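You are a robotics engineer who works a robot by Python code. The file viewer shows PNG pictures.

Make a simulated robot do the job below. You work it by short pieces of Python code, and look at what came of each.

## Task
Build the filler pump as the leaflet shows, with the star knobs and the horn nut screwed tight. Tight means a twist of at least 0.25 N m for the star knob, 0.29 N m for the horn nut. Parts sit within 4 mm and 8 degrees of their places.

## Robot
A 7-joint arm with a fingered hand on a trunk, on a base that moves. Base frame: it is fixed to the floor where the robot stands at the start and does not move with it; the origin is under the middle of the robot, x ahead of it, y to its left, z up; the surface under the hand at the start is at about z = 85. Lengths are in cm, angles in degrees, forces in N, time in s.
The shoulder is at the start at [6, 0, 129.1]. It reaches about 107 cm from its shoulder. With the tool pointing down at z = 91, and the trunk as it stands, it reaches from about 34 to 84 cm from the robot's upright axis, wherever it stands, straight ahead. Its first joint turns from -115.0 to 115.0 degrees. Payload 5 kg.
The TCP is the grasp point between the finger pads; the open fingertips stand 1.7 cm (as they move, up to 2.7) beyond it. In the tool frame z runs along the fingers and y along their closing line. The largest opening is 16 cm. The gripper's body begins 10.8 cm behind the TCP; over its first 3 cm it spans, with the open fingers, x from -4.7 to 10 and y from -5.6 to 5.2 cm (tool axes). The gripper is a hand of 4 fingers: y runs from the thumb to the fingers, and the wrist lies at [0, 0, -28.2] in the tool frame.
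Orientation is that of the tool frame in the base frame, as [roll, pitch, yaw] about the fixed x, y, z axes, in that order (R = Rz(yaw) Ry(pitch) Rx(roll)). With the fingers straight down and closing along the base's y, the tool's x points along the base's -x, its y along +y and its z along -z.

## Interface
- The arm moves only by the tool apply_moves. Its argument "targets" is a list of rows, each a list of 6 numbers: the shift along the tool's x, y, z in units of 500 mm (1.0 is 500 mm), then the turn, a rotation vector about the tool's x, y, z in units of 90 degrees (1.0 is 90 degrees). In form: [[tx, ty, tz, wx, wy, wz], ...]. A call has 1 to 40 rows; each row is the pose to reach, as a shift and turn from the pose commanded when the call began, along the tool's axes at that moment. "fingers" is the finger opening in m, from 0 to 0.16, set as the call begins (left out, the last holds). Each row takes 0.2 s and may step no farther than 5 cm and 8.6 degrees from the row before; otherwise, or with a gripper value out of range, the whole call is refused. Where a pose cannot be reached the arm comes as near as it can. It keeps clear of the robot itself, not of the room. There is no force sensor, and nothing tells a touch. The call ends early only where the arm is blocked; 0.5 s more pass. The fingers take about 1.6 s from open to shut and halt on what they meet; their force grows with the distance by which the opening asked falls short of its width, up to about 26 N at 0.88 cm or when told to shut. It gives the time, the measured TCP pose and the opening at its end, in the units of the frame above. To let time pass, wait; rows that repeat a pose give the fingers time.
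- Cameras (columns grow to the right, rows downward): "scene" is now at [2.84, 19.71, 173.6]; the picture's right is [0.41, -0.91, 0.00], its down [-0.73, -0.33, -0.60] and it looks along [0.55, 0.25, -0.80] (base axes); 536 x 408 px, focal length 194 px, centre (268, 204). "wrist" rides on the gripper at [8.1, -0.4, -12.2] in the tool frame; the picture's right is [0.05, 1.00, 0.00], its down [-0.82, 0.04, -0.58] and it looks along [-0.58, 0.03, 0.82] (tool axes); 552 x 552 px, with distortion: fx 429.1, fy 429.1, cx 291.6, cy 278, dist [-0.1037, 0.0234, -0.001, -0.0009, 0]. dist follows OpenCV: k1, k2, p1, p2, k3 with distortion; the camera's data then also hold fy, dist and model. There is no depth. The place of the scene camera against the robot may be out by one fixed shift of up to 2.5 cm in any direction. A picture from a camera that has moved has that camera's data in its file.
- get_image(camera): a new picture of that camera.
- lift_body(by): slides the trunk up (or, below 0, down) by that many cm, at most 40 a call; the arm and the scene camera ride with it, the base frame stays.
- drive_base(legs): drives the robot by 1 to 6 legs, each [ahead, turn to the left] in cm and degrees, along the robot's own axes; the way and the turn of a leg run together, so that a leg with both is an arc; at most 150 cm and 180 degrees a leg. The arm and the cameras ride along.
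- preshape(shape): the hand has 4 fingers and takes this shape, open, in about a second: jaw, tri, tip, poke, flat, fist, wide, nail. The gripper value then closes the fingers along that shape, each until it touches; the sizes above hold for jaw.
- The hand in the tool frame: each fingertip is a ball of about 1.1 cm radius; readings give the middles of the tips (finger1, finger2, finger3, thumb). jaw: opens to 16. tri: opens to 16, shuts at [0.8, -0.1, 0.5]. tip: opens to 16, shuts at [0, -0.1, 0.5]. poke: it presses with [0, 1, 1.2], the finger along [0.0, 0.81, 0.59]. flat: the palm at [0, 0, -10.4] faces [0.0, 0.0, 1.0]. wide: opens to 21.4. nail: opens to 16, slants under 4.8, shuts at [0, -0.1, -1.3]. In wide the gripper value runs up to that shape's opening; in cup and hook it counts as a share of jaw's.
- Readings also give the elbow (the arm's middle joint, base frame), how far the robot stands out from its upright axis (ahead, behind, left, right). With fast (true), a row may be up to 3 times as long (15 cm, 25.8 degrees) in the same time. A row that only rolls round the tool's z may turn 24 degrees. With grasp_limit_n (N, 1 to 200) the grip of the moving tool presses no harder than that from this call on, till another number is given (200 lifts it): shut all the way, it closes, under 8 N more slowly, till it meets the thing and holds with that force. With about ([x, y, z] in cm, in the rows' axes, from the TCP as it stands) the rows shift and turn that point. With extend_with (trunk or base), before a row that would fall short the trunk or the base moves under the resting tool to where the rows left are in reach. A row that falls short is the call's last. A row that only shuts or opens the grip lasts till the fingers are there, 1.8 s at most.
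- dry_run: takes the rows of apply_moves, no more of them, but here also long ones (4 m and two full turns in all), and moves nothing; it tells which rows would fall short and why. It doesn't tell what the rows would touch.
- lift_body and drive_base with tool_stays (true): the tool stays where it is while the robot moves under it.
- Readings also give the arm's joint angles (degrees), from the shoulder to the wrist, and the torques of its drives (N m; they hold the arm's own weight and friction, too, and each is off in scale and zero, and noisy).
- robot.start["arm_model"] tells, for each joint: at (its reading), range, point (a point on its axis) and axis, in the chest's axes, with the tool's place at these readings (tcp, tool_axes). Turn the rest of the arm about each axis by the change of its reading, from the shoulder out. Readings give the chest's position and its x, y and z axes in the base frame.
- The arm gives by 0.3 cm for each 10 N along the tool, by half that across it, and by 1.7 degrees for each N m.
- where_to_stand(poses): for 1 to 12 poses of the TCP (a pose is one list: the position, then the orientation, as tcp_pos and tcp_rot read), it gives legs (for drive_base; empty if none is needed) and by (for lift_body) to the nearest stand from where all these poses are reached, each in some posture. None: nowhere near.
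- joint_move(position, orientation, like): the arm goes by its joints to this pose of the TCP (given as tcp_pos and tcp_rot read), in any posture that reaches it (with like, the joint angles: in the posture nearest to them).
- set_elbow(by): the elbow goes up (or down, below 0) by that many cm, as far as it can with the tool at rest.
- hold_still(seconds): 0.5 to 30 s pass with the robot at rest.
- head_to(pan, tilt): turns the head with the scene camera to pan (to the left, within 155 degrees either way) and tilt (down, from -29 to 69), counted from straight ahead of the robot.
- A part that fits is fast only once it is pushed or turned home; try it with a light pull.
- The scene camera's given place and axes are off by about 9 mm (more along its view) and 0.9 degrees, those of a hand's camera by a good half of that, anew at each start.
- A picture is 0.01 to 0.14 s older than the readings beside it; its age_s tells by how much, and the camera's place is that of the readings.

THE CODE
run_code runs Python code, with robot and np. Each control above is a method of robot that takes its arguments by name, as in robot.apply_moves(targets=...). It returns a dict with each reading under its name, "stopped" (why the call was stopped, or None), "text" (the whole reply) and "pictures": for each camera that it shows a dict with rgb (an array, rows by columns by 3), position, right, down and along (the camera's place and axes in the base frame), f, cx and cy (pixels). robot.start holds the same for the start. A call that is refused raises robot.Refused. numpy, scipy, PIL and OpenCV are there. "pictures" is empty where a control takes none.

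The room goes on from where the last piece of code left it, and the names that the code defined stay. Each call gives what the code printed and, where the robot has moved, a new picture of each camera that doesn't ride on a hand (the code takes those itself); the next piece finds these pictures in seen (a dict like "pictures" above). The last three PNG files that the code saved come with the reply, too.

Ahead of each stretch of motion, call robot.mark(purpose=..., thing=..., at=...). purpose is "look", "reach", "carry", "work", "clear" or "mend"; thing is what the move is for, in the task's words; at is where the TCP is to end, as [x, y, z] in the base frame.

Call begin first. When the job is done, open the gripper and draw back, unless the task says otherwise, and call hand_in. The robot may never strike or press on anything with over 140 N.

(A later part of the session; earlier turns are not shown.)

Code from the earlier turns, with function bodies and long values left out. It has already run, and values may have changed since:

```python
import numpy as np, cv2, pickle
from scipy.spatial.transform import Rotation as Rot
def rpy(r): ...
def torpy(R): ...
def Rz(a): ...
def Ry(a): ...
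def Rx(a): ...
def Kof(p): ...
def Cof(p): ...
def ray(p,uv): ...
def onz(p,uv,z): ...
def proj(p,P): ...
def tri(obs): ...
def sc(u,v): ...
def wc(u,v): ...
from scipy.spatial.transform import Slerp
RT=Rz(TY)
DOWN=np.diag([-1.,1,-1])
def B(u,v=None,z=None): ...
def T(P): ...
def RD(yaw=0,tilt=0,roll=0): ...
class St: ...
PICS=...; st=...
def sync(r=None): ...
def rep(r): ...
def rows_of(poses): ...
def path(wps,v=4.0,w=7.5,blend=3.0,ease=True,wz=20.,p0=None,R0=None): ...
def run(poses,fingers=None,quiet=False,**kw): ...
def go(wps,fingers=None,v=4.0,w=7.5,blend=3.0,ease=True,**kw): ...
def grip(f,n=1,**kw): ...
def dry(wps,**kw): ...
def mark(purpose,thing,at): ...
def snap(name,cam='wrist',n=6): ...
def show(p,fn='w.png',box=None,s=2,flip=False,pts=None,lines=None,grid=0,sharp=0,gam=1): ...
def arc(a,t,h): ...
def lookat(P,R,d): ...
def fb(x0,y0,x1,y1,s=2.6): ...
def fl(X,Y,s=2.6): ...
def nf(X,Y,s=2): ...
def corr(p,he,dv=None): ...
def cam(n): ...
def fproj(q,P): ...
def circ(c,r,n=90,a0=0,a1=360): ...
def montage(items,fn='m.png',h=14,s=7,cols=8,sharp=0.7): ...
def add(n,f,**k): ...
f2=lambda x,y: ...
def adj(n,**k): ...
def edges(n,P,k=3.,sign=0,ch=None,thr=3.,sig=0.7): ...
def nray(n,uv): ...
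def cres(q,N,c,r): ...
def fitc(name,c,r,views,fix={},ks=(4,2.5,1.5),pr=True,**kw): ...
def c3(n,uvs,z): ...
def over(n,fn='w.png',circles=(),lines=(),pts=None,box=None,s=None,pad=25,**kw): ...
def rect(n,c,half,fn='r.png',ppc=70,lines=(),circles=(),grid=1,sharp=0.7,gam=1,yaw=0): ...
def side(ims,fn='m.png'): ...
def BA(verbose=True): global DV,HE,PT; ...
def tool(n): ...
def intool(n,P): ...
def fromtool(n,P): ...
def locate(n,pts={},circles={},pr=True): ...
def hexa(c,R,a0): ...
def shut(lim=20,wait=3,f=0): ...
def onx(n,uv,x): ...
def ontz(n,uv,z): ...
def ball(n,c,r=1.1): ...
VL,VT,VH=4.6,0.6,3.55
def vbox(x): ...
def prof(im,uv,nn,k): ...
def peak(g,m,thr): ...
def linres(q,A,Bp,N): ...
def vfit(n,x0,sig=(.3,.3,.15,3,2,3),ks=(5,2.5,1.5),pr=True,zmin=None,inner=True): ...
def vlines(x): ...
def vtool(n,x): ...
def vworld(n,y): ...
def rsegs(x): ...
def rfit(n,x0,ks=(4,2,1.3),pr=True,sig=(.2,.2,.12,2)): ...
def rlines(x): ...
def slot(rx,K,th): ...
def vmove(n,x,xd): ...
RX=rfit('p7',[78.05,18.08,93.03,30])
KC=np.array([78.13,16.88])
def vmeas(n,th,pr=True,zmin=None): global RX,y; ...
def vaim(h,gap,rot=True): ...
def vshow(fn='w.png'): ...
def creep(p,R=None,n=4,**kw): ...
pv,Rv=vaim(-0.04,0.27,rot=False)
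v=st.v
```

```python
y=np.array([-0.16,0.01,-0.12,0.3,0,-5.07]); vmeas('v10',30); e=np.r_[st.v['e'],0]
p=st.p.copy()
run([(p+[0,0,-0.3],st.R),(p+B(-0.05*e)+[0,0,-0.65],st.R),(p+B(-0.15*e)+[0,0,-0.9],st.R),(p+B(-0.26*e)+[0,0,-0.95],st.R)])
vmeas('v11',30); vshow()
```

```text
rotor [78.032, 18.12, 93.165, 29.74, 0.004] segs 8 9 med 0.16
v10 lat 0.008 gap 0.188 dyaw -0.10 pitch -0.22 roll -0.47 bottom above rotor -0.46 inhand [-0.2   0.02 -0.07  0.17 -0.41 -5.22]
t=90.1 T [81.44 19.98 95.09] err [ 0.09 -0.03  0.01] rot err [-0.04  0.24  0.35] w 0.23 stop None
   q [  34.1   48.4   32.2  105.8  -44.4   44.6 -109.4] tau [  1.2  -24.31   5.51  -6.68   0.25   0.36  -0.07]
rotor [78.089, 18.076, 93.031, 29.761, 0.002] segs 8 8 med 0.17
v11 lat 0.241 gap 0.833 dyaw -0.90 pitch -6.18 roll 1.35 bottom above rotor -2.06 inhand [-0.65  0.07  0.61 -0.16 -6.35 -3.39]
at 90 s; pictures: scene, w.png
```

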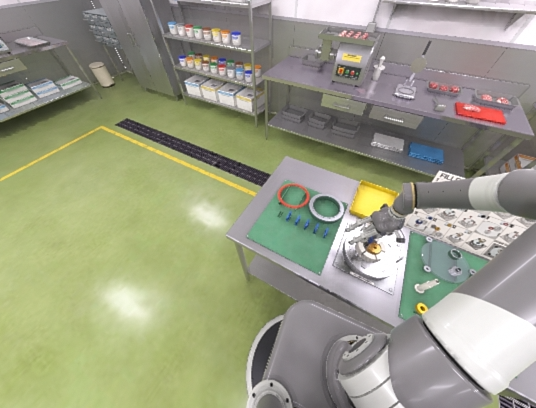

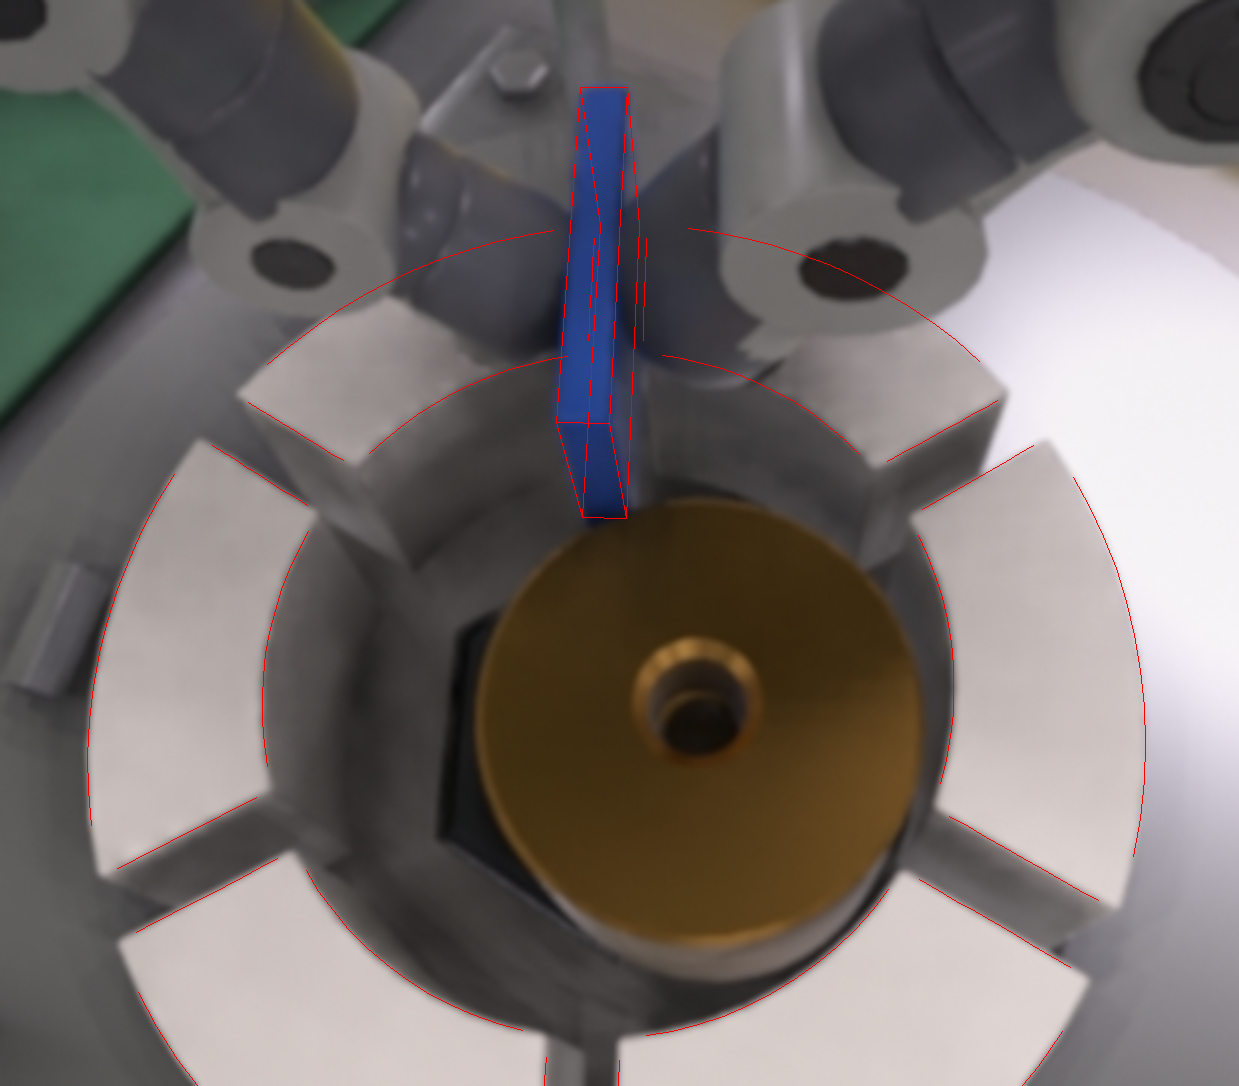

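```python
y=np.array([-0.16,0.01,-0.12,0.3,0,-5.07])
def camfit(n,rx):
    return fitc('camO',[*(KC+rx[:2]-RX[:2]),rx[2]-0.03],2.38,{n:None},fix={'z':rx[2]-0.03},ks=(3,1.5),ch=(1,0,-1),pr=False)
def vgap(n,th):
    rx=rfit(n,RX); k=camfit(n,rx); x=vworld(n,y); c,tha,e,nn=slot(rx,k,th); bot=vbox(x)[1::2].mean(0)
    print('cam',k,'rel',k[:2]-rx[:2],'gap %.3f lat %.3f depth %.2f'%((bot[:2]-c)@e,(bot[:2]-c)@nn,bot[2]-rx[2])); return (bot[:2]-c)@e
for n in ('v9','v10','v11'): vgap(n,30)
```

```text
rotor [78.186, 18.071, 93.001, 29.801, 0.005] segs 8 9 med 0.15
cam [78.23 16.9  92.97  2.41] rel [ 0.04 -1.17] gap 0.221 lat -0.002 depth 0.03
rotor [78.032, 18.12, 93.165, 29.74, 0.004] segs 8 9 med 0.16
cam [78.08 16.95 93.14  2.41] rel [ 0.04 -1.17] gap 0.124 lat 0.006 depth -0.41
rotor [78.089, 18.076, 93.031, 29.761, 0.002] segs 8 8 med 0.17
cam [78.13 16.88 93.    2.41] rel [ 0.04 -1.2 ] gap -0.027 lat 0.020 depth -1.36
at 90 s; pictures: none, as the robot has not moved
```

```python
KC=RX[:2]+[0.04,-1.19]
mark('clear','vane',st.p+[0,0,5])
r=grip(2.4,grasp_limit_n=200); print(r['fingertips'])
snap('v12'); rx=rfit('v12',RX); k=camfit('v12',rx); c,tha,e,nn=slot(rx,k,30)
over('v12','w.png',lines=vlines(np.r_[c,rx[2]-0.03,tha,0,0])[:1]+rlines(rx),pad=30,s=3.5)
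```

```text
t=91.6 T [81.4  19.97 95.13] err [ 0.05 -0.05  0.05] rot err [-0.04  0.24  0.35] w 2.61 stop None
   q [  34.1   48.3   32.2  105.8  -44.4   44.7 -109.4] tau [ -0.06 -23.65   4.56  -6.73   0.19  -0.1   -0.05]
[[3.0, 12.44, -1.41], [0.01, 2.1, 0.6], [-2.98, 12.31, -1.4], [0.05, -2.71, 0.43]]
rotor [78.085, 18.072, 93.05, 29.763, 0.004] segs 10 9 med 0.17
at 92 s; pictures: scene, w.png
```

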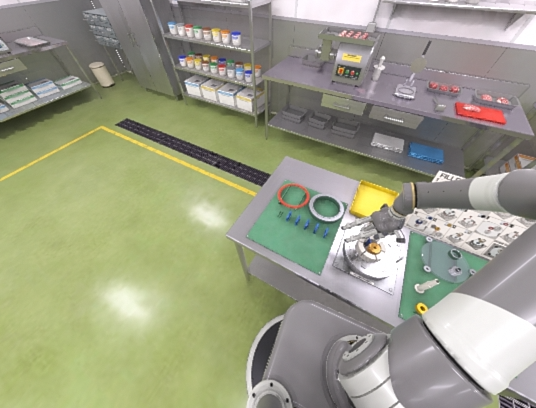

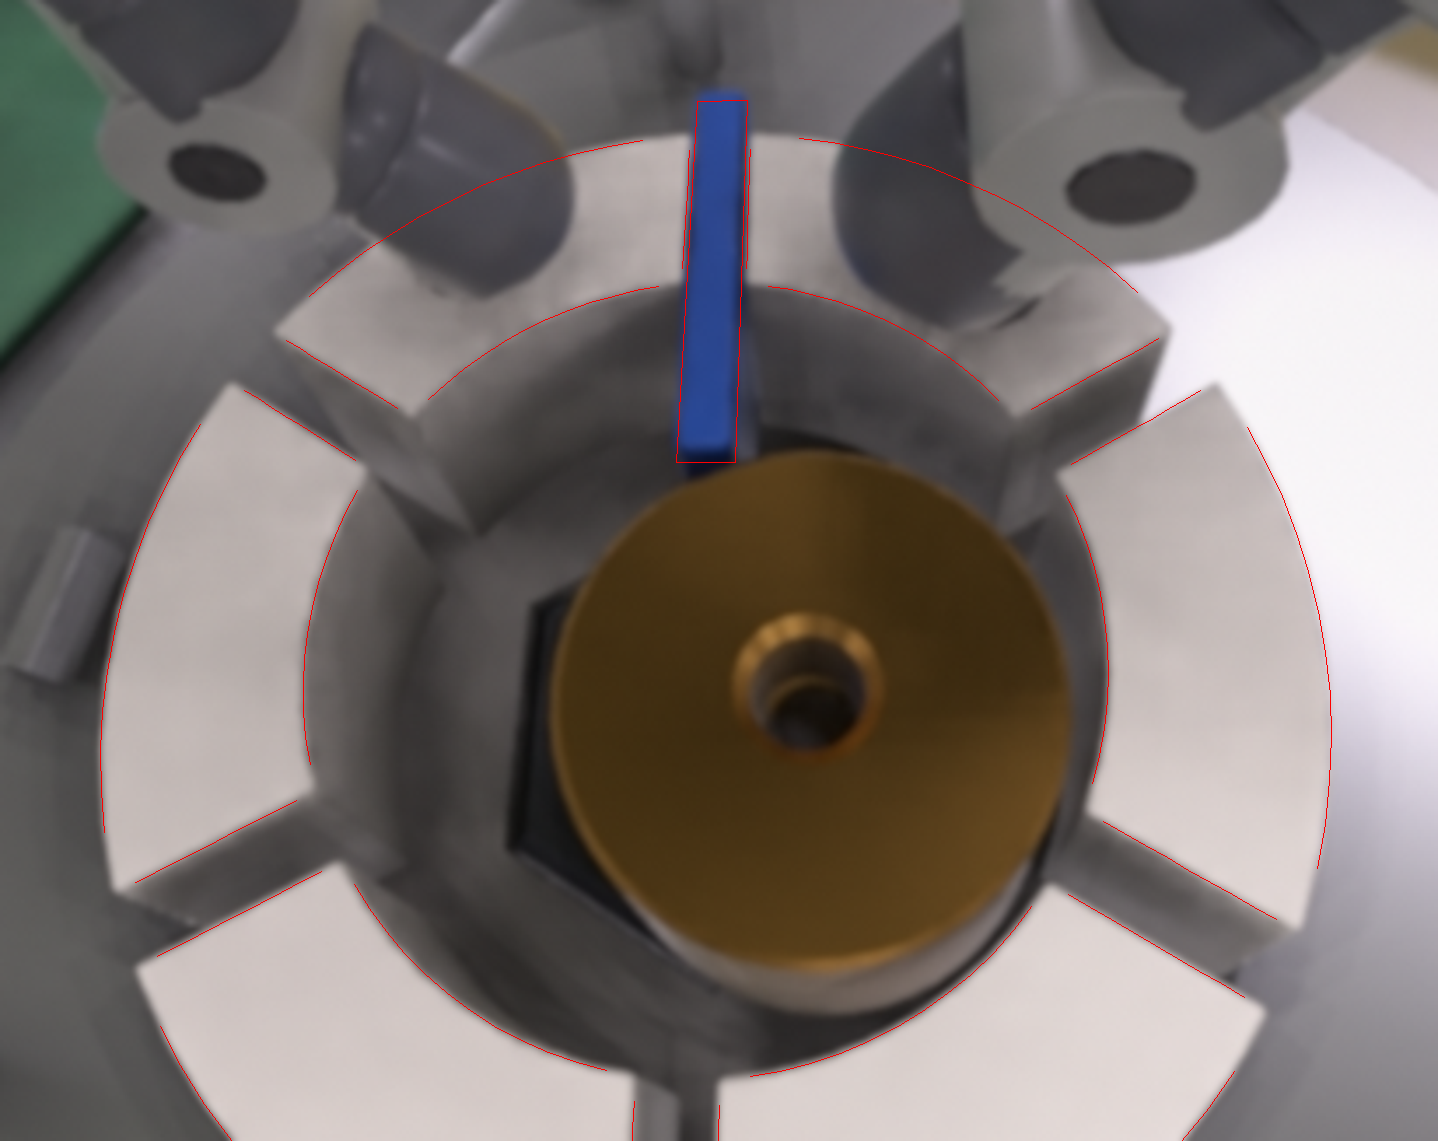

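```python
VV=[62.87,57.86,52.85,47.84,42.83,37.82]
def vpick(i):
    global y
    R=RD(-0.15,0,5); top=B(78.33,VV[i],89.2)
    mark('reach','vane',top)
    go([(st.p+[0,0,5],st.R),(B(78.3,(VV[i]+T(st.p)[1])/2+4,102),None if abs(torpy(RT.T@st.R@DOWN)[2])<1 else Slerp([0,1],Rot.from_matrix(np.array([st.R,R])))(.65).as_matrix()),(top+[0,0,8],R),(top+[0,0,3.5],R)],blend=3,quiet=True); rep(st.last)
    n='vh%d'%i; snap(n); t,_=tool(n); x=vfit(n,[78.33,VV[i],89.15,0,0,0],sig=(.3,.3,.1,1,.5,1),pr=True)
    p=st.p+B(x[:3]-t)+R@[0,0,-0.05]
    creep(p,R,n=5); n='vg%d'%i; snap(n); x=vfit(n,vworld(n,[0,0,0.05,0,0,-5]),sig=(.3,.3,.1,1,.5,1),pr=False); y=vtool(n,x); print('before shut',y)
    return y
def vlift(i):
    global y
    r=grip(0,grasp_limit_n=10,quiet=True); print(r['gripper_width'],r['fingertips'][1],r['fingertips'][3])
    go([(st.p+[0,0,3],st.R)],v=1.8,quiet=True)
    n='vl%d'%i; snap(n); x=vfit(n,vworld(n,y),pr=True); y=vtool(n,x); print('held',y,st.last['fingertips']); st.vx=(n,x)
    return over(n,None,lines=vlines(x),pad=50,s=3)
vpick(1)
over('vg1','w.png',lines=vlines(vworld('vg1',y)),pad=80,s=3)
```

```text
t=95.0 T [78.32 57.95 92.74] err [-0.01  0.09  0.04] rot err [-0.1   0.    0.25] w 2.34 stop None
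   q [-12.3  55.   24.7  91.2 -38.1  42.7 -47.4] tau [  0.68 -28.86   5.12  -8.18   0.2   -0.24   0.08]
vane [78.263, 57.767, 89.041, 0.121, -0.689, 0.197] [(3, 7, 32, 0.12), (7, 5, 6, -0.0), (5, 4, 14, 0.15), (4, 0, 50, -0.03), (0, 2, 6, -0.06), (2, 3, 19, 0.16), (4, 6, 7, 0.06)]
t=96.4 T [78.36 57.79 89.09] err [0.03 0.05 0.02] rot err [-0.1   0.    0.25] w 2.34 stop None
   q [-13.2  58.9  23.2  89.9 -38.6  39.5 -46. ] tau [ -1.03 -29.97   5.34  -7.56   0.17  -0.19  -0.04]
before shut [ 0.05  0.05 -0.03 -0.01 -0.49 -4.46]
at 96 s; pictures: scene, w.png
```

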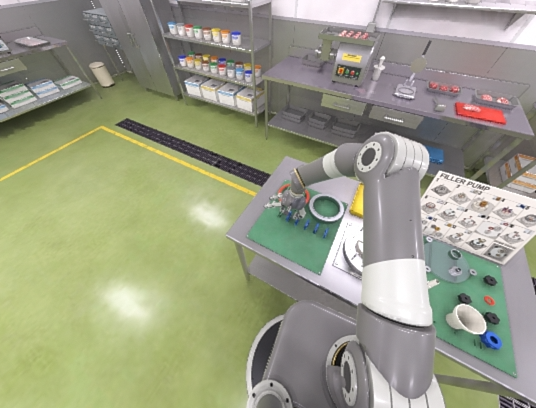

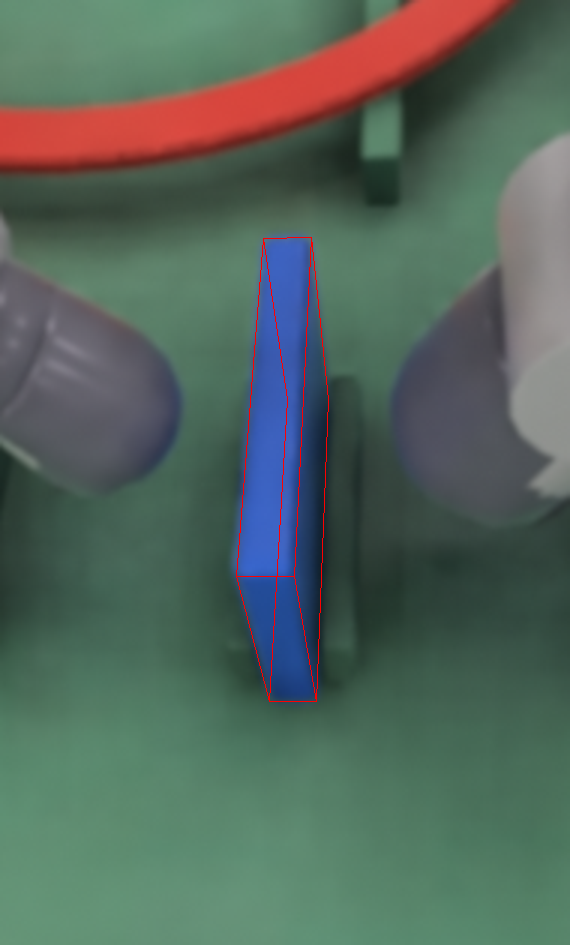

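```python
def vcarry(th,yaw,name):
    c,tha,e,nn=slot(RX,KC,th); yw=yaw+(tha-yaw+90)%180-90
    n,x=st.vx; pv,Rv=vmove(n,x,np.r_[c+0.22*e,RX[2]+VH+0.55,yw,0,0])
    mark('carry','vane',pv-[0,0,2])
    mid=Slerp([0,1],Rot.from_matrix(np.array([st.R,Rv])))(.55).as_matrix()
    a=T(st.p);b=T(pv)
    P=path([(st.p+[0,0,5],st.R),(B((a[0]+b[0])/2,max(b[1]+9,(a[1]+b[1])/2),102.5),mid),(pv+[0,0,4.6],Rv),(pv+[0,0,1.0],Rv)],blend=2.5,ease=False)
    P[0]=((st.p+P[0][0])/2,P[0][1]) if np.linalg.norm(P[1][0]-(st.p+P[0][0])/2)<4.9 else P[0]
    run(P+[(pv+[0,0,0.3],Rv),(pv,Rv)])
    return vmeas(name,th)
I=vlift(1)
vcarry(-30,-30,'vb1'); side([I,vshow(None)])
```

```text
0.12 [0.07, 1.12, 0.61] [0.04, -1.24, 0.43]
vane [78.139, 57.648, 92.123, 0.207, -0.106, -0.872] [(3, 7, 32, 0.05), (7, 5, 7, -0.06), (5, 4, 22, 0.09), (4, 0, 56, 0.04), (0, 2, 8, -0.04), (2, 3, 14, 0.09), (4, 6, 9, -0.01)]
held [ 0.06  0.11 -0.09  0.22 -0.17 -5.72] [[3.02, 9.45, 0.37], [0.07, 1.12, 0.61], [-2.93, 9.4, 0.54], [0.04, -1.24, 0.43]]
t=102.6 T [82.94 15.41 97.17] err [0.05 0.01 0.1 ] rot err [-0.19  0.21 -0.05] w 0.09 stop None
   q [ 31.9  42.6  22.1 107.  -27.6  37.1 -63.9] tau [  0.7  -25.14   2.96  -7.91   0.29  -0.15   0.08]
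rotor [78.071, 18.01, 93.016, 29.753, 0.004] segs 6 7 med 0.12
vb1 lat 0.398 gap 0.364 dyaw 0.29 pitch -0.42 roll 0.38 bottom above rotor 0.46 inhand [-0.01  0.12  0.01  0.74 -0.58 -5.18]
at 103 s; pictures: scene, m.png
```

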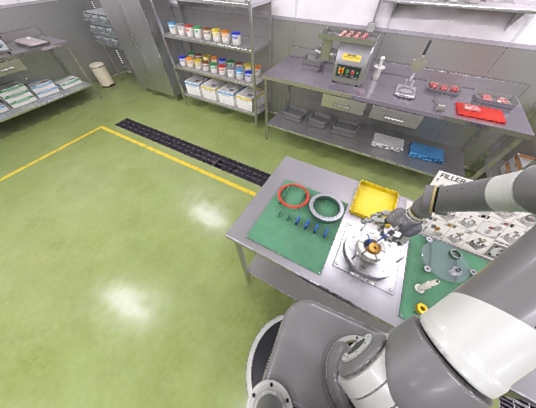

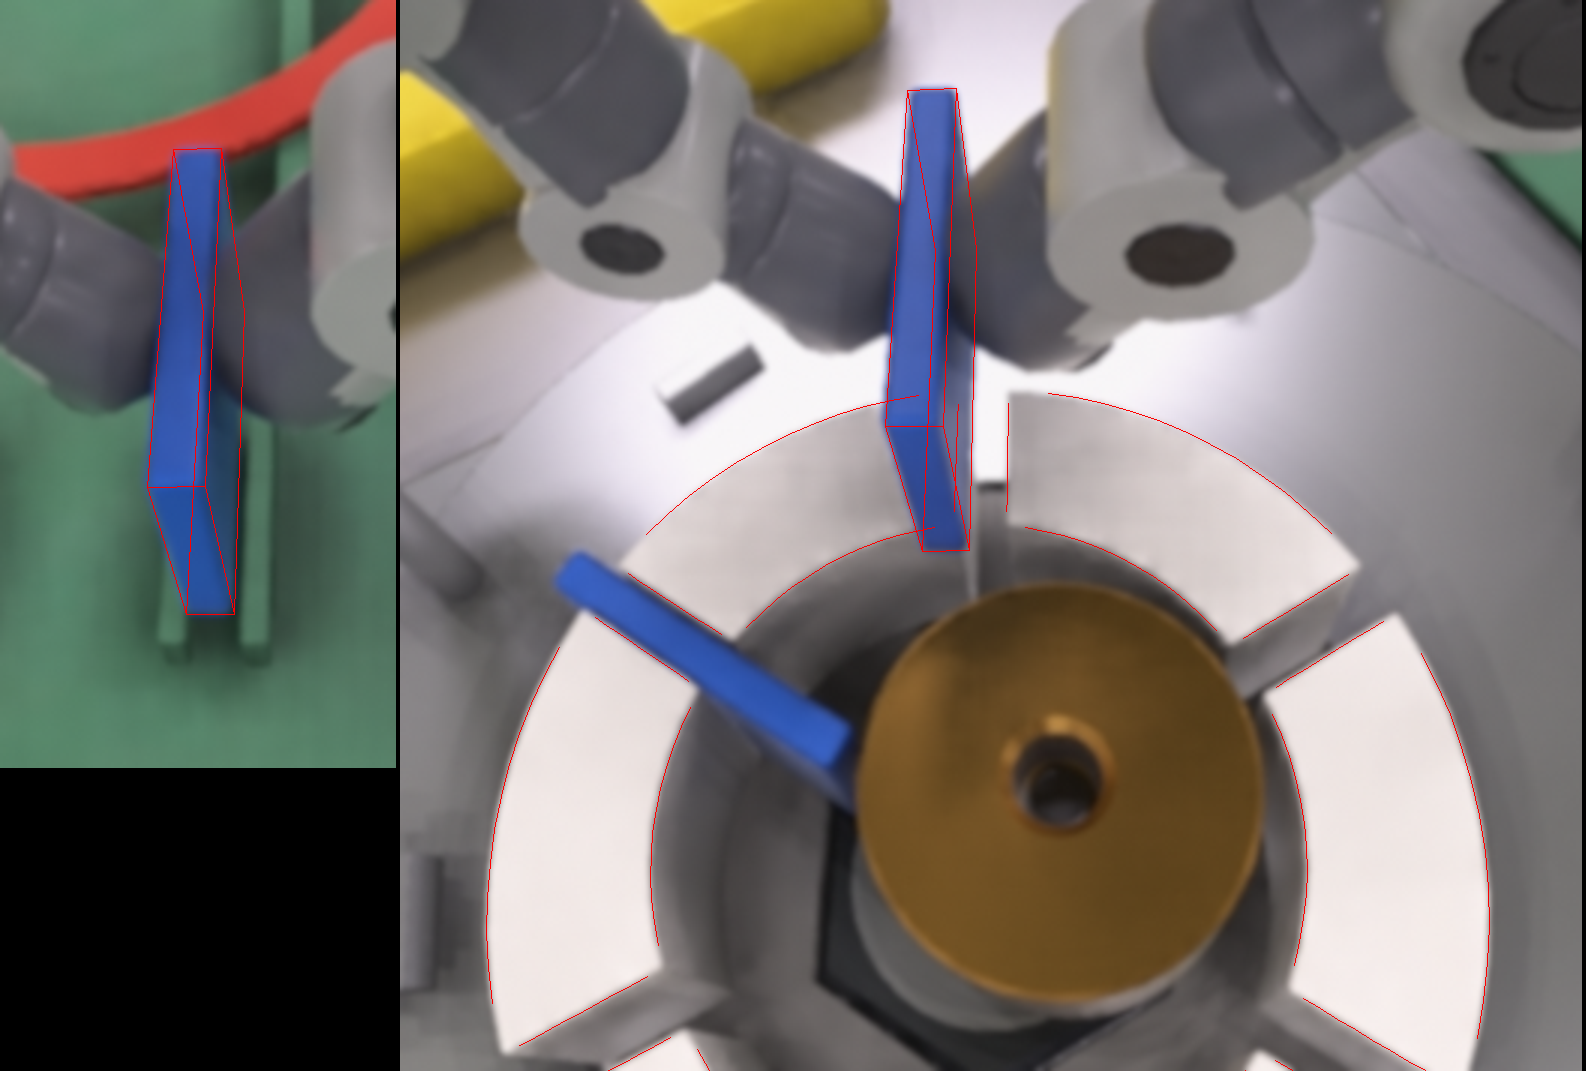

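```python
def vtrim(name,th,h,gap=0.22,g=1.0,n=4):
    pv,Rv=vaim(h,gap,rot=False); d=pv-st.p; d[:2]*=g
    creep(st.p+d,n=n); return vmeas(name,th)
vtrim('vb2',-30,0.12,n=5)
```

```text
t=103.7 T [82.71 15.24 96.84] err [0.14 0.11 0.11] rot err [-0.24  0.13 -0.05] w 0.09 stop None
   q [ 32.2  42.6  22.  107.6 -27.5  36.4 -63.8] tau [  0.97 -23.92   3.02  -8.75  -0.04  -0.24  -0.12]
rotor [78.083, 17.99, 92.951, 29.811, 0.003] segs 7 7 med 0.11
vb2 lat -0.015 gap 0.177 dyaw -0.01 pitch -0.54 roll 0.23 bottom above rotor 0.19 inhand [-0.01  0.11  0.01  0.45 -0.55 -5.36]
at 104 s; pictures: scene
```

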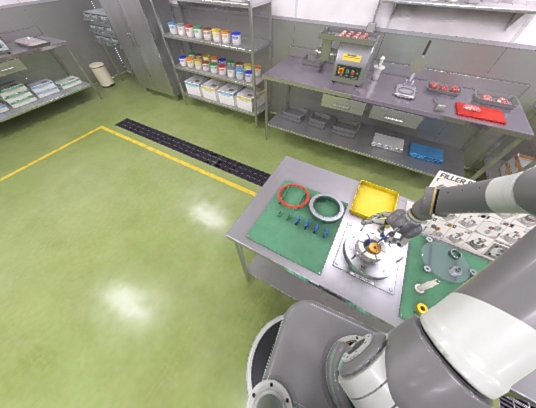

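```python
def venter(name,th):
    v=st.v; y0=y.copy()
    creep(st.p+[0,0,-(v['h']+0.35)],n=4); snap(name); rx=rfit(name,RX,pr=False); x=vworld(name,y0); bot=vbox(x)[1::2].mean(0)
    xf=vfit(name,x,pr=False); print('entered depth %.2f'%(bot[2]-rx[2]),'refit change',vtool(name,xf)-y0)
    return bot[2]-rx[2], vtool(name,xf)-y0
def vdeep(name,prev,th):
    rx=rfit(prev,RX,pr=False); k=camfit(prev,rx)
    if np.linalg.norm(k[:2]-rx[:2]-(KC-RX[:2]))>0.12 or abs(k[3]-2.41)>.04: print('cam fit odd',k); k=np.r_[KC-RX[:2]+rx[:2],rx[2],2.4]
    x=vworld(prev,y); c,tha,e,nn=slot(rx,k,th); bot=vbox(x)[1::2].mean(0); gap=(bot[:2]-c)@e; e=np.r_[e,0]
    t,R=tool(prev); dz=t[2]-(rx[2]+2.0); p=st.p.copy(); g=gap+0.02
    run([(p+B(-g*a*e)+[0,0,-dz*b],st.R) for a,b in ((0,.25),(.2,.6),(.6,.9),(.9,1),(1,1))])
    snap(name); return vgap(name,th)
def vdrop(name,th):
    mark('clear','vane',st.p+[0,0,5])
    r=run([(st.p,st.R)]*2,fingers=2.4,grasp_limit_n=200,quiet=True); print(r['gripper_width'],r['time'])
    snap(name); rx=rfit(name,RX); k=np.r_[KC-RX[:2]+rx[:2]]; L=[]
    for a in PLACED+[th]:
        c,tha,e,nn=slot(rx,k,a); L+=vlines(np.r_[c,rx[2]-0.03,tha,0,0])[:1]
    return over(name,'w.png',lines=L+rlines(rx),pad=30,s=3)
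PLACED=[30]
d,ch=venter('vb3',-30)
if d<-0.2 and abs(ch[2])<.15: vdeep('vb4','vb3',-30); over('vb4','w.png',lines=vlines(vworld('vb4',y)),pad=100,s=3)
```

```text
t=104.7 T [82.64 15.11 96.3 ] err [ 0.08 -0.01  0.11] rot err [-0.07  0.03  0.05] w 0.09 stop None
   q [ 32.1  43.2  21.7 107.5 -27.6  35.7 -63.6] tau [  0.95 -24.59   2.88  -6.88   0.12  -0.02   0.13]
entered depth -0.31 refit change [ 0.    0.01 -0.    0.32 -0.03  0.96]
t=105.9 T [82.53 15.15 95.11] err [ 0.18 -0.1   0.16] rot err [-0.12 -0.06  0.05] w 0.08 stop None
   q [ 31.6  44.4  21.1 107.7 -27.8  34.1 -62.7] tau [  0.58 -22.42   3.17  -5.31   0.23   0.6    0.  ]
rotor [77.947, 18.12, 92.97, 29.876, 0.003] segs 8 7 med 0.1
cam [77.98 16.94 92.94  2.41] rel [ 0.03 -1.18] gap 0.077 lat -0.086 depth -1.52
at 106 s; pictures: scene, w.png
```

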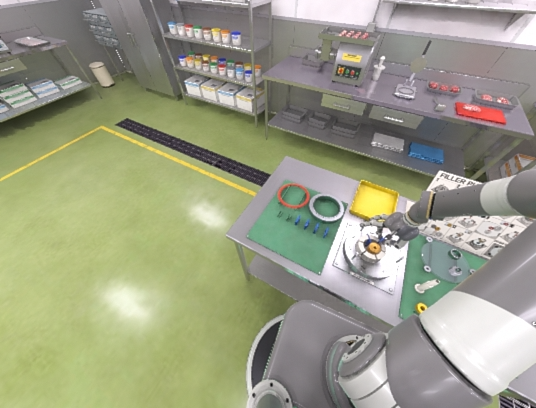

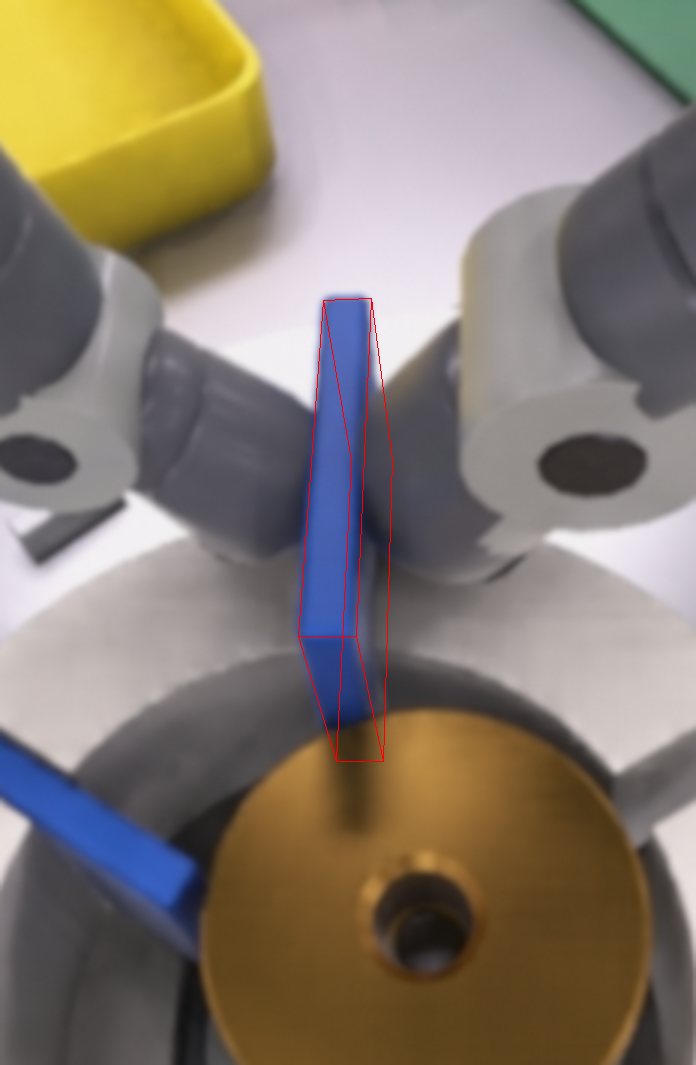

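```python
e=np.r_[st.v['e'],0]
run([(st.p+B(-0.03*e)+[0,0,0.12],st.R),(st.p+B(-0.08*e)+[0,0,0.17],st.R)]); snap('vb5'); vgap('vb5',-30)
vdrop('vb6',-30); PLACED.append(-30)
```

```text
t=106.6 T [82.39 15.26 95.39] err [ 0.11 -0.03  0.27] rot err [-0.12 -0.06  0.05] w 0.07 stop None
   q [ 31.6  44.1  21.1 108.  -27.7  34.1 -62.7] tau [  0.68 -24.92   3.14  -5.58   0.31   0.48   0.03]
rotor [78.06, 18.158, 93.178, 29.747, 0.003] segs 8 7 med 0.11
cam [78.04 17.   93.15  2.41] rel [-0.02 -1.16] gap 0.007 lat -0.094 depth -1.45
2.32 108.3
rotor [78.009, 18.065, 92.977, 29.762, 0.004] segs 10 8 med 0.13
at 108 s; pictures: scene, w.png
```

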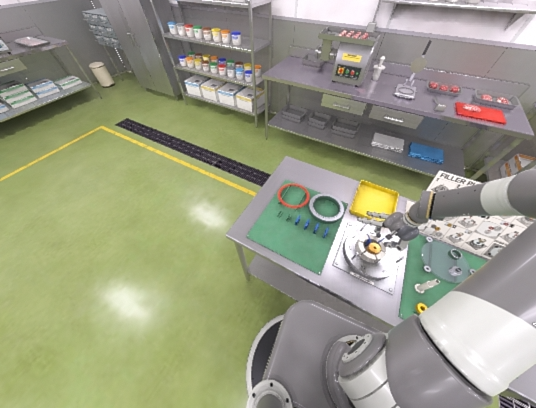

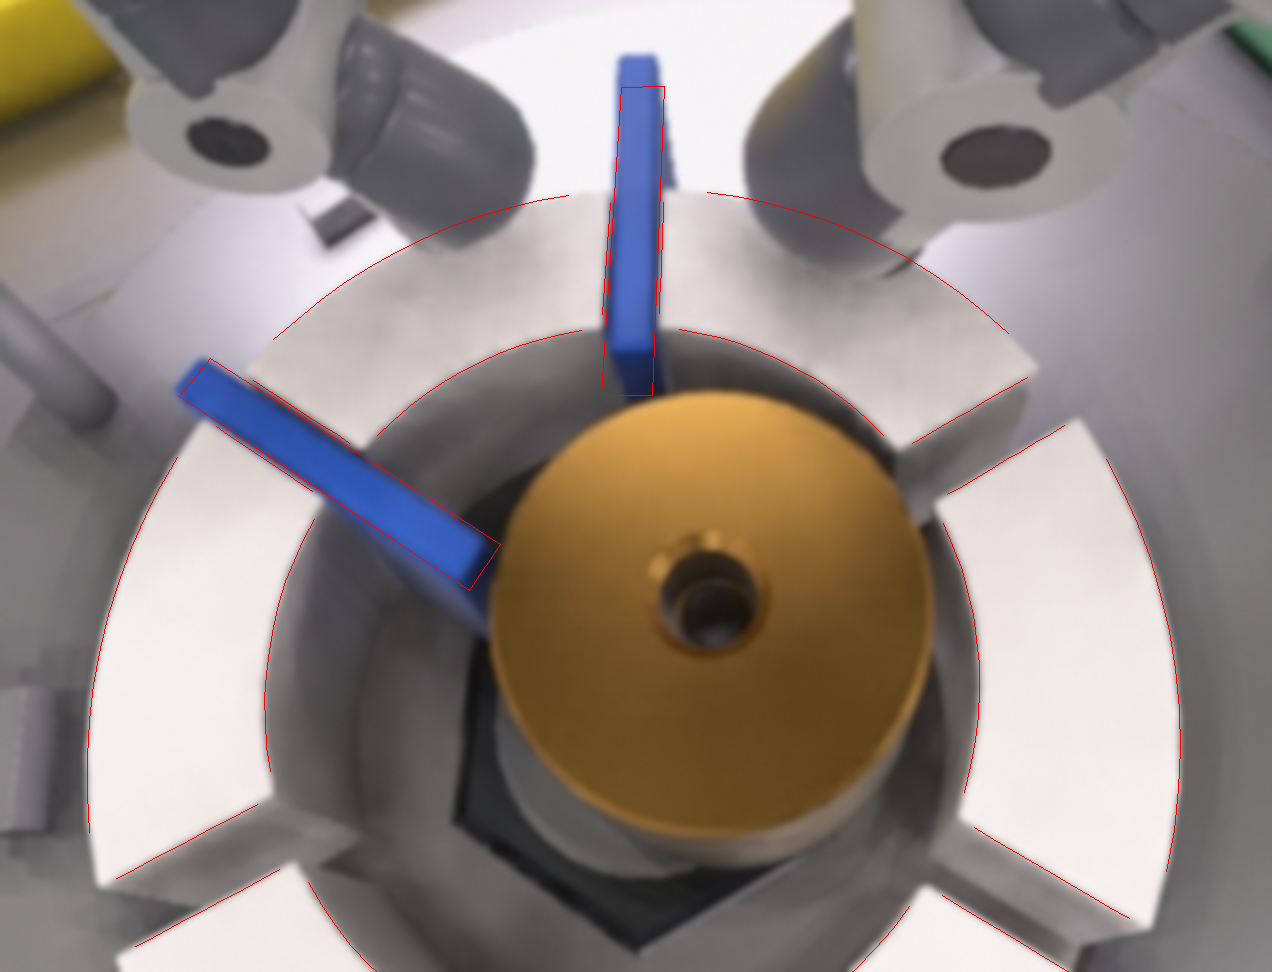

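```python
def vpush(n,th,gap,over_=0.15,tipi=3):
    rx=rfit(n,RX,pr=False); c,tha,e,nn=slot(RX,KC,th); e3=np.r_[e,0]
    tip=np.array(st.last['fingertips'][tipi]); rad=1.1 if tipi==3 else 1.0
    end=np.r_[c+e*(VL/2+rad),RX[2]-0.6]; P=lambda d,z=0: B(end+d*e3+[0,0,z])-st.R@tip
    mark('work','vane',P(-over_))
    hi=st.p[2]-P(0)[2]
    run(path([(P(gap+.6,hi+.2),st.R),(P(gap+.6,0),st.R)],v=1.6,blend=.8,ease=False)+[(P(d),st.R) for d in np.linspace(gap+.6,-over_,5)[1:]])
    return P
Pp=vpush('vb6',-30,0.55)
def vlook(name,fn='w.png',ths=None):
    if name not in PICS: snap(name)
    rx=rfit(name,RX); k=np.r_[KC-RX[:2]+rx[:2]]; L=[]
    for a in ths or PLACED:
        c,tha,e,nn=slot(rx,k,a); L+=vlines(np.r_[c,rx[2]-0.03,tha,0,0])[:1]
    return rect(name,[*k,rx[2]-0.03],8.3,fn,75,lines=L,circles=[np.r_[k,0,7.13]],grid=0)
vlook('vb7'); print(st.last['fingertips'])
```

```text
t=110.6 T [86.8  15.71 93.05] err [ 0.19 -0.18 -0.01] rot err [ 0.19 -0.13  0.15] w 2.33 stop None
   q [ 29.   50.3  20.4  99.  -28.6  37.1 -63.5] tau [ -0.58 -26.72   3.98  -6.45   0.17   0.08   0.02]
rotor [77.937, 18.025, 92.973, 29.761, 0.001] segs 6 7 med 0.13
[[2.96, 11.99, -1.13], [-0.1, 2.13, 0.59], [-3.06, 12.53, -1.46], [-0.01, -2.48, 0.38]]
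at 111 s; pictures: scene, w.png
```

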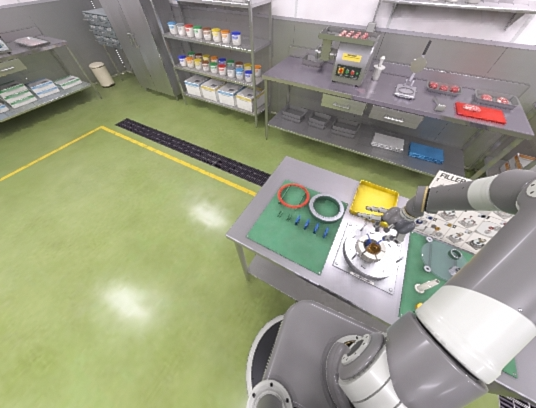

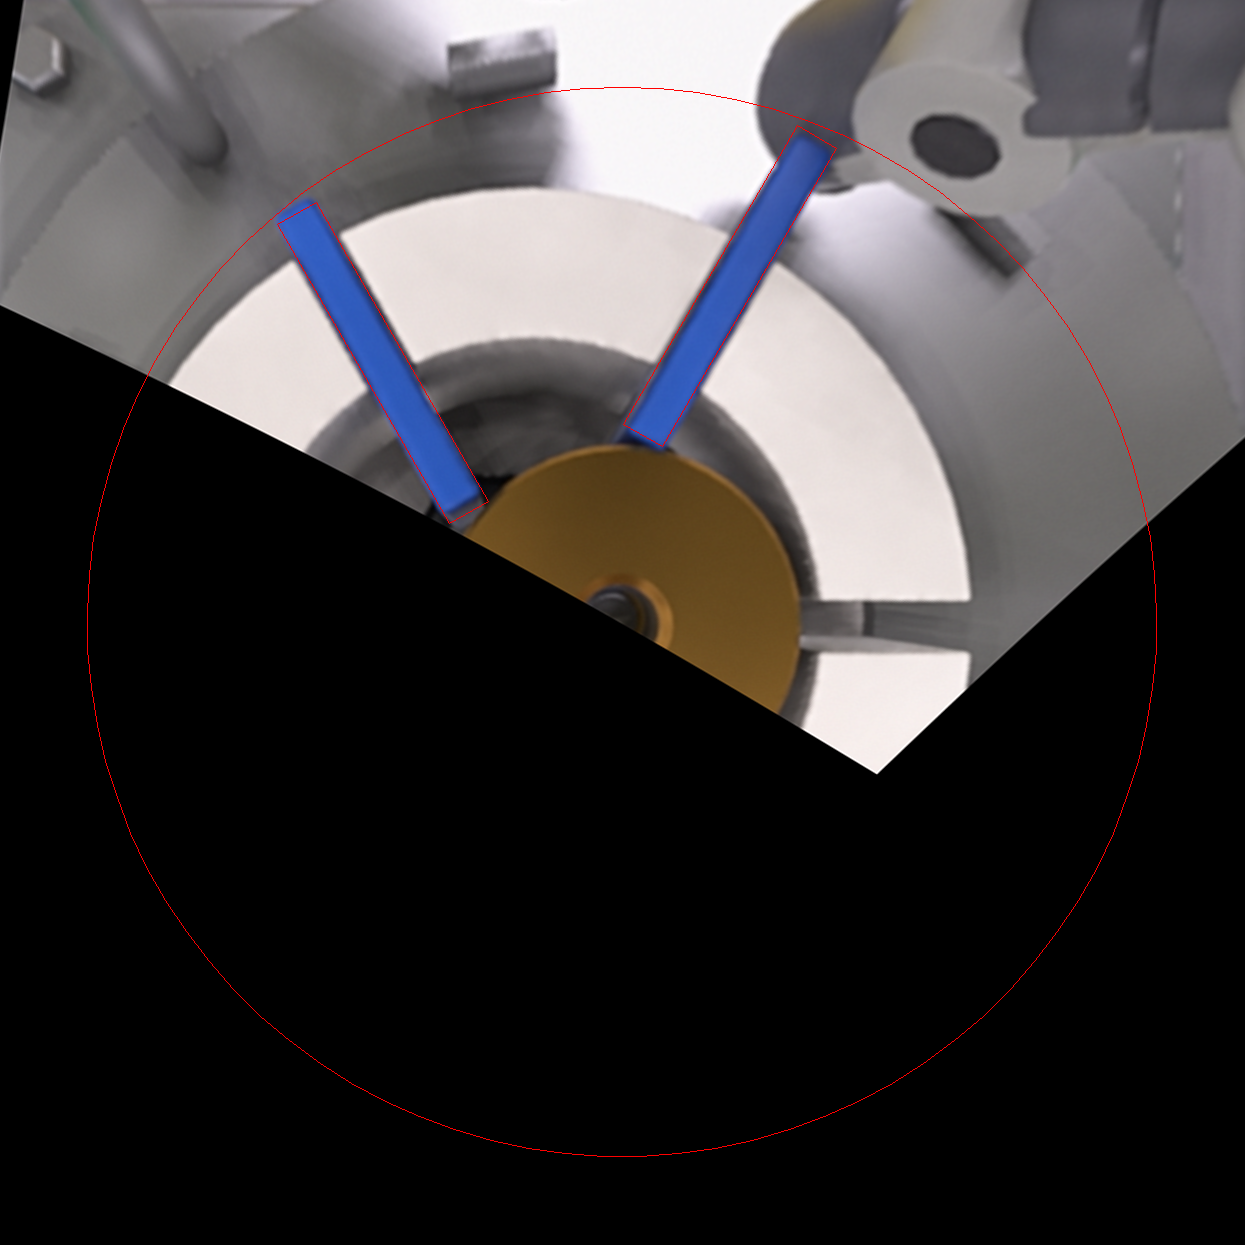

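```python
def vpick(i,xo=0,pre=[]):
    global y
    R=RD(-0.15,0,5); top=B(78.33+xo,VV[i],89.2)
    mark('reach','vane',top); a=pre[-1][0] if pre else st.p
    go(pre+[(np.r_[a[:2],99.5],st.R),(B(78.3+xo,(VV[i]+T(a)[1])/2+3,102),Slerp([0,1],Rot.from_matrix(np.array([st.R,R])))(.7).as_matrix()),(top+[0,0,8],R),(top+[0,0,3.5],R)],blend=2.2,quiet=True); rep(st.last)
    n='vh%d'%i; snap(n); t,_=tool(n); x=vfit(n,[78.33,VV[i],89.15,0,0,0],sig=(.3,.3,.1,1,.5,1),pr=True)
    p=st.p+B(x[:3]-t+[xo,0,0])+R@[0,0,-0.0]
    creep(p,R,n=5); n='vg%d'%i; snap(n); x=vfit(n,vworld(n,[xo,0,0.0,0,0,-5]),sig=(.3,.3,.1,1,.5,1),pr=False); y=vtool(n,x); print('before shut',y)
    return y
def vcarry(th,yaw,name):
    c,tha,e,nn=slot(RX,KC,th); yw=yaw+(tha-yaw+90)%180-90
    Rv=RT@Rz(yw)@Rot.from_euler('ZYX',y[3:],degrees=True).as_matrix().T@DOWN
    pv=B(np.r_[c+0.22*e,RX[2]+VH+0.55])-Rv@y[:3]
    mark('carry','vane',pv-[0,0,2])
    mid=Slerp([0,1],Rot.from_matrix(np.array([st.R,Rv])))(.55).as_matrix()
    a=T(st.p);b=T(pv)
    P=path([(st.p+[0,0,6],st.R),(B((a[0]+b[0])/2,max(b[1]+9,(a[1]+b[1])/2),102.5),mid),(pv+[0,0,4.6],Rv),(pv+[0,0,1.0],Rv)],blend=2.5,ease=False,v=3.6)
    run([((st.p+P[0][0])/2,st.R)]+P+[(pv+[0,0,0.3],Rv),(pv,Rv)])
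    return vmeas(name,th)
mark('clear','vane',st.p+[0,0,6])
vpick(2,1.7,pre=[(Pp(0.35,0.8),st.R)])
over('vg2','w.png',lines=vlines(vworld('vg2',y)),pad=80,s=3)
```

```text
t=114.6 T [80.06 52.84 92.65] err [ 0.03 -0.01 -0.05] rot err [ 0.    0.1  -0.15] w 2.34 stop None
   q [ -6.3  54.3  25.4  93.8 -38.8  41.7 -50.7] tau [  1.51 -28.01   4.93  -7.84   0.23  -0.03  -0.1 ]
vane [78.321, 52.884, 89.037, 0.194, 0.167, -0.054] [(3, 7, 49, -0.03), (7, 5, 7, -0.07), (5, 4, 12, 0.1), (4, 0, 55, 0.14), (0, 2, 7, -0.01), (2, 3, 18, 0.48), (4, 6, 8, 0.06)]
t=115.9 T [79.89 52.76 89.11] err [-0.11  0.01 -0.03] rot err [-0.2   0.1  -0.15] w 2.34 stop None
   q [ -7.3  57.8  23.9  92.8 -39.3  38.6 -49.2] tau [ -0.4  -29.19   5.02  -7.12   0.16  -0.26   0.  ]
before shut [ 1.65  0.09  0.15  0.4  -0.39 -4.34]
at 116 s; pictures: scene, w.png
```

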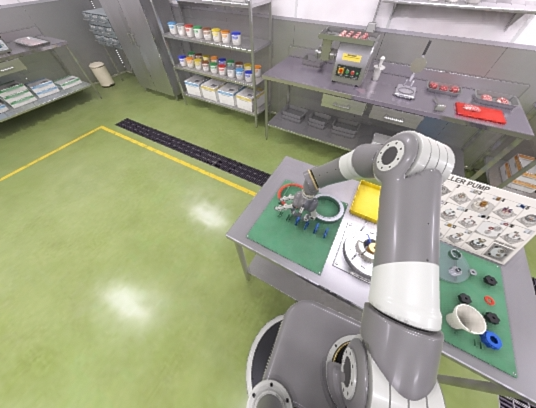

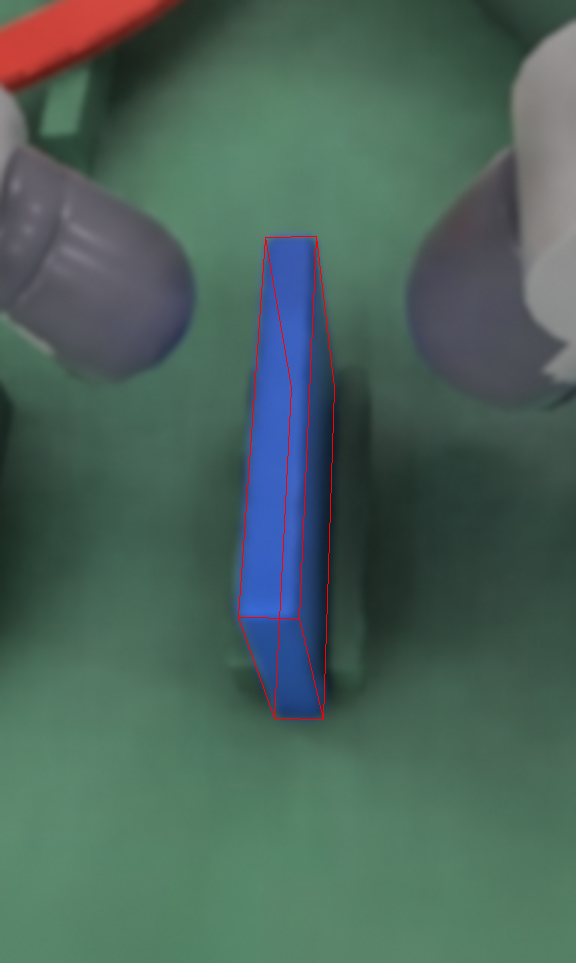

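```python
I=vlift(2)
vcarry(-90,-90,'vc1'); side([I,vshow(None)])
```

```text
0.23 [0.0, 0.98, 0.55] [0.0, -1.45, 0.45]
vane [78.298, 52.887, 92.159, 0.07, -0.613, 0.459] [(3, 7, 55, 0.1), (7, 5, 8, -0.11), (5, 4, 17, 0.24), (4, 0, 64, -0.04), (0, 2, 8, -0.03), (4, 6, 10, -0.0)]
held [ 1.7  -0.04  0.01  0.38 -0.78 -4.43] [[2.99, 9.65, 0.38], [0.0, 0.98, 0.55], [-2.97, 9.48, 0.49], [0.0, -1.45, 0.45]]
t=123.0 T [78.14 10.22 97.3 ] err [ 0.08 -0.04  0.18] rot err [-0.01 -0.18  0.11] w 0.23 stop None
   q [ 24.3  35.8   6.2 116.6 -11.6  27.2 -16.4] tau [  0.26 -23.21   1.2   -6.71   0.12  -0.23  -0.21]
rotor [77.917, 17.976, 93.128, 29.846, 0.002] segs 4 7 med 0.18
vc1 lat 0.125 gap 0.337 dyaw 0.16 pitch -0.29 roll 0.17 bottom above rotor 0.66 inhand [ 1.66 -0.05  0.03  0.46 -0.95 -4.45]
at 123 s; pictures: scene, m.png
```

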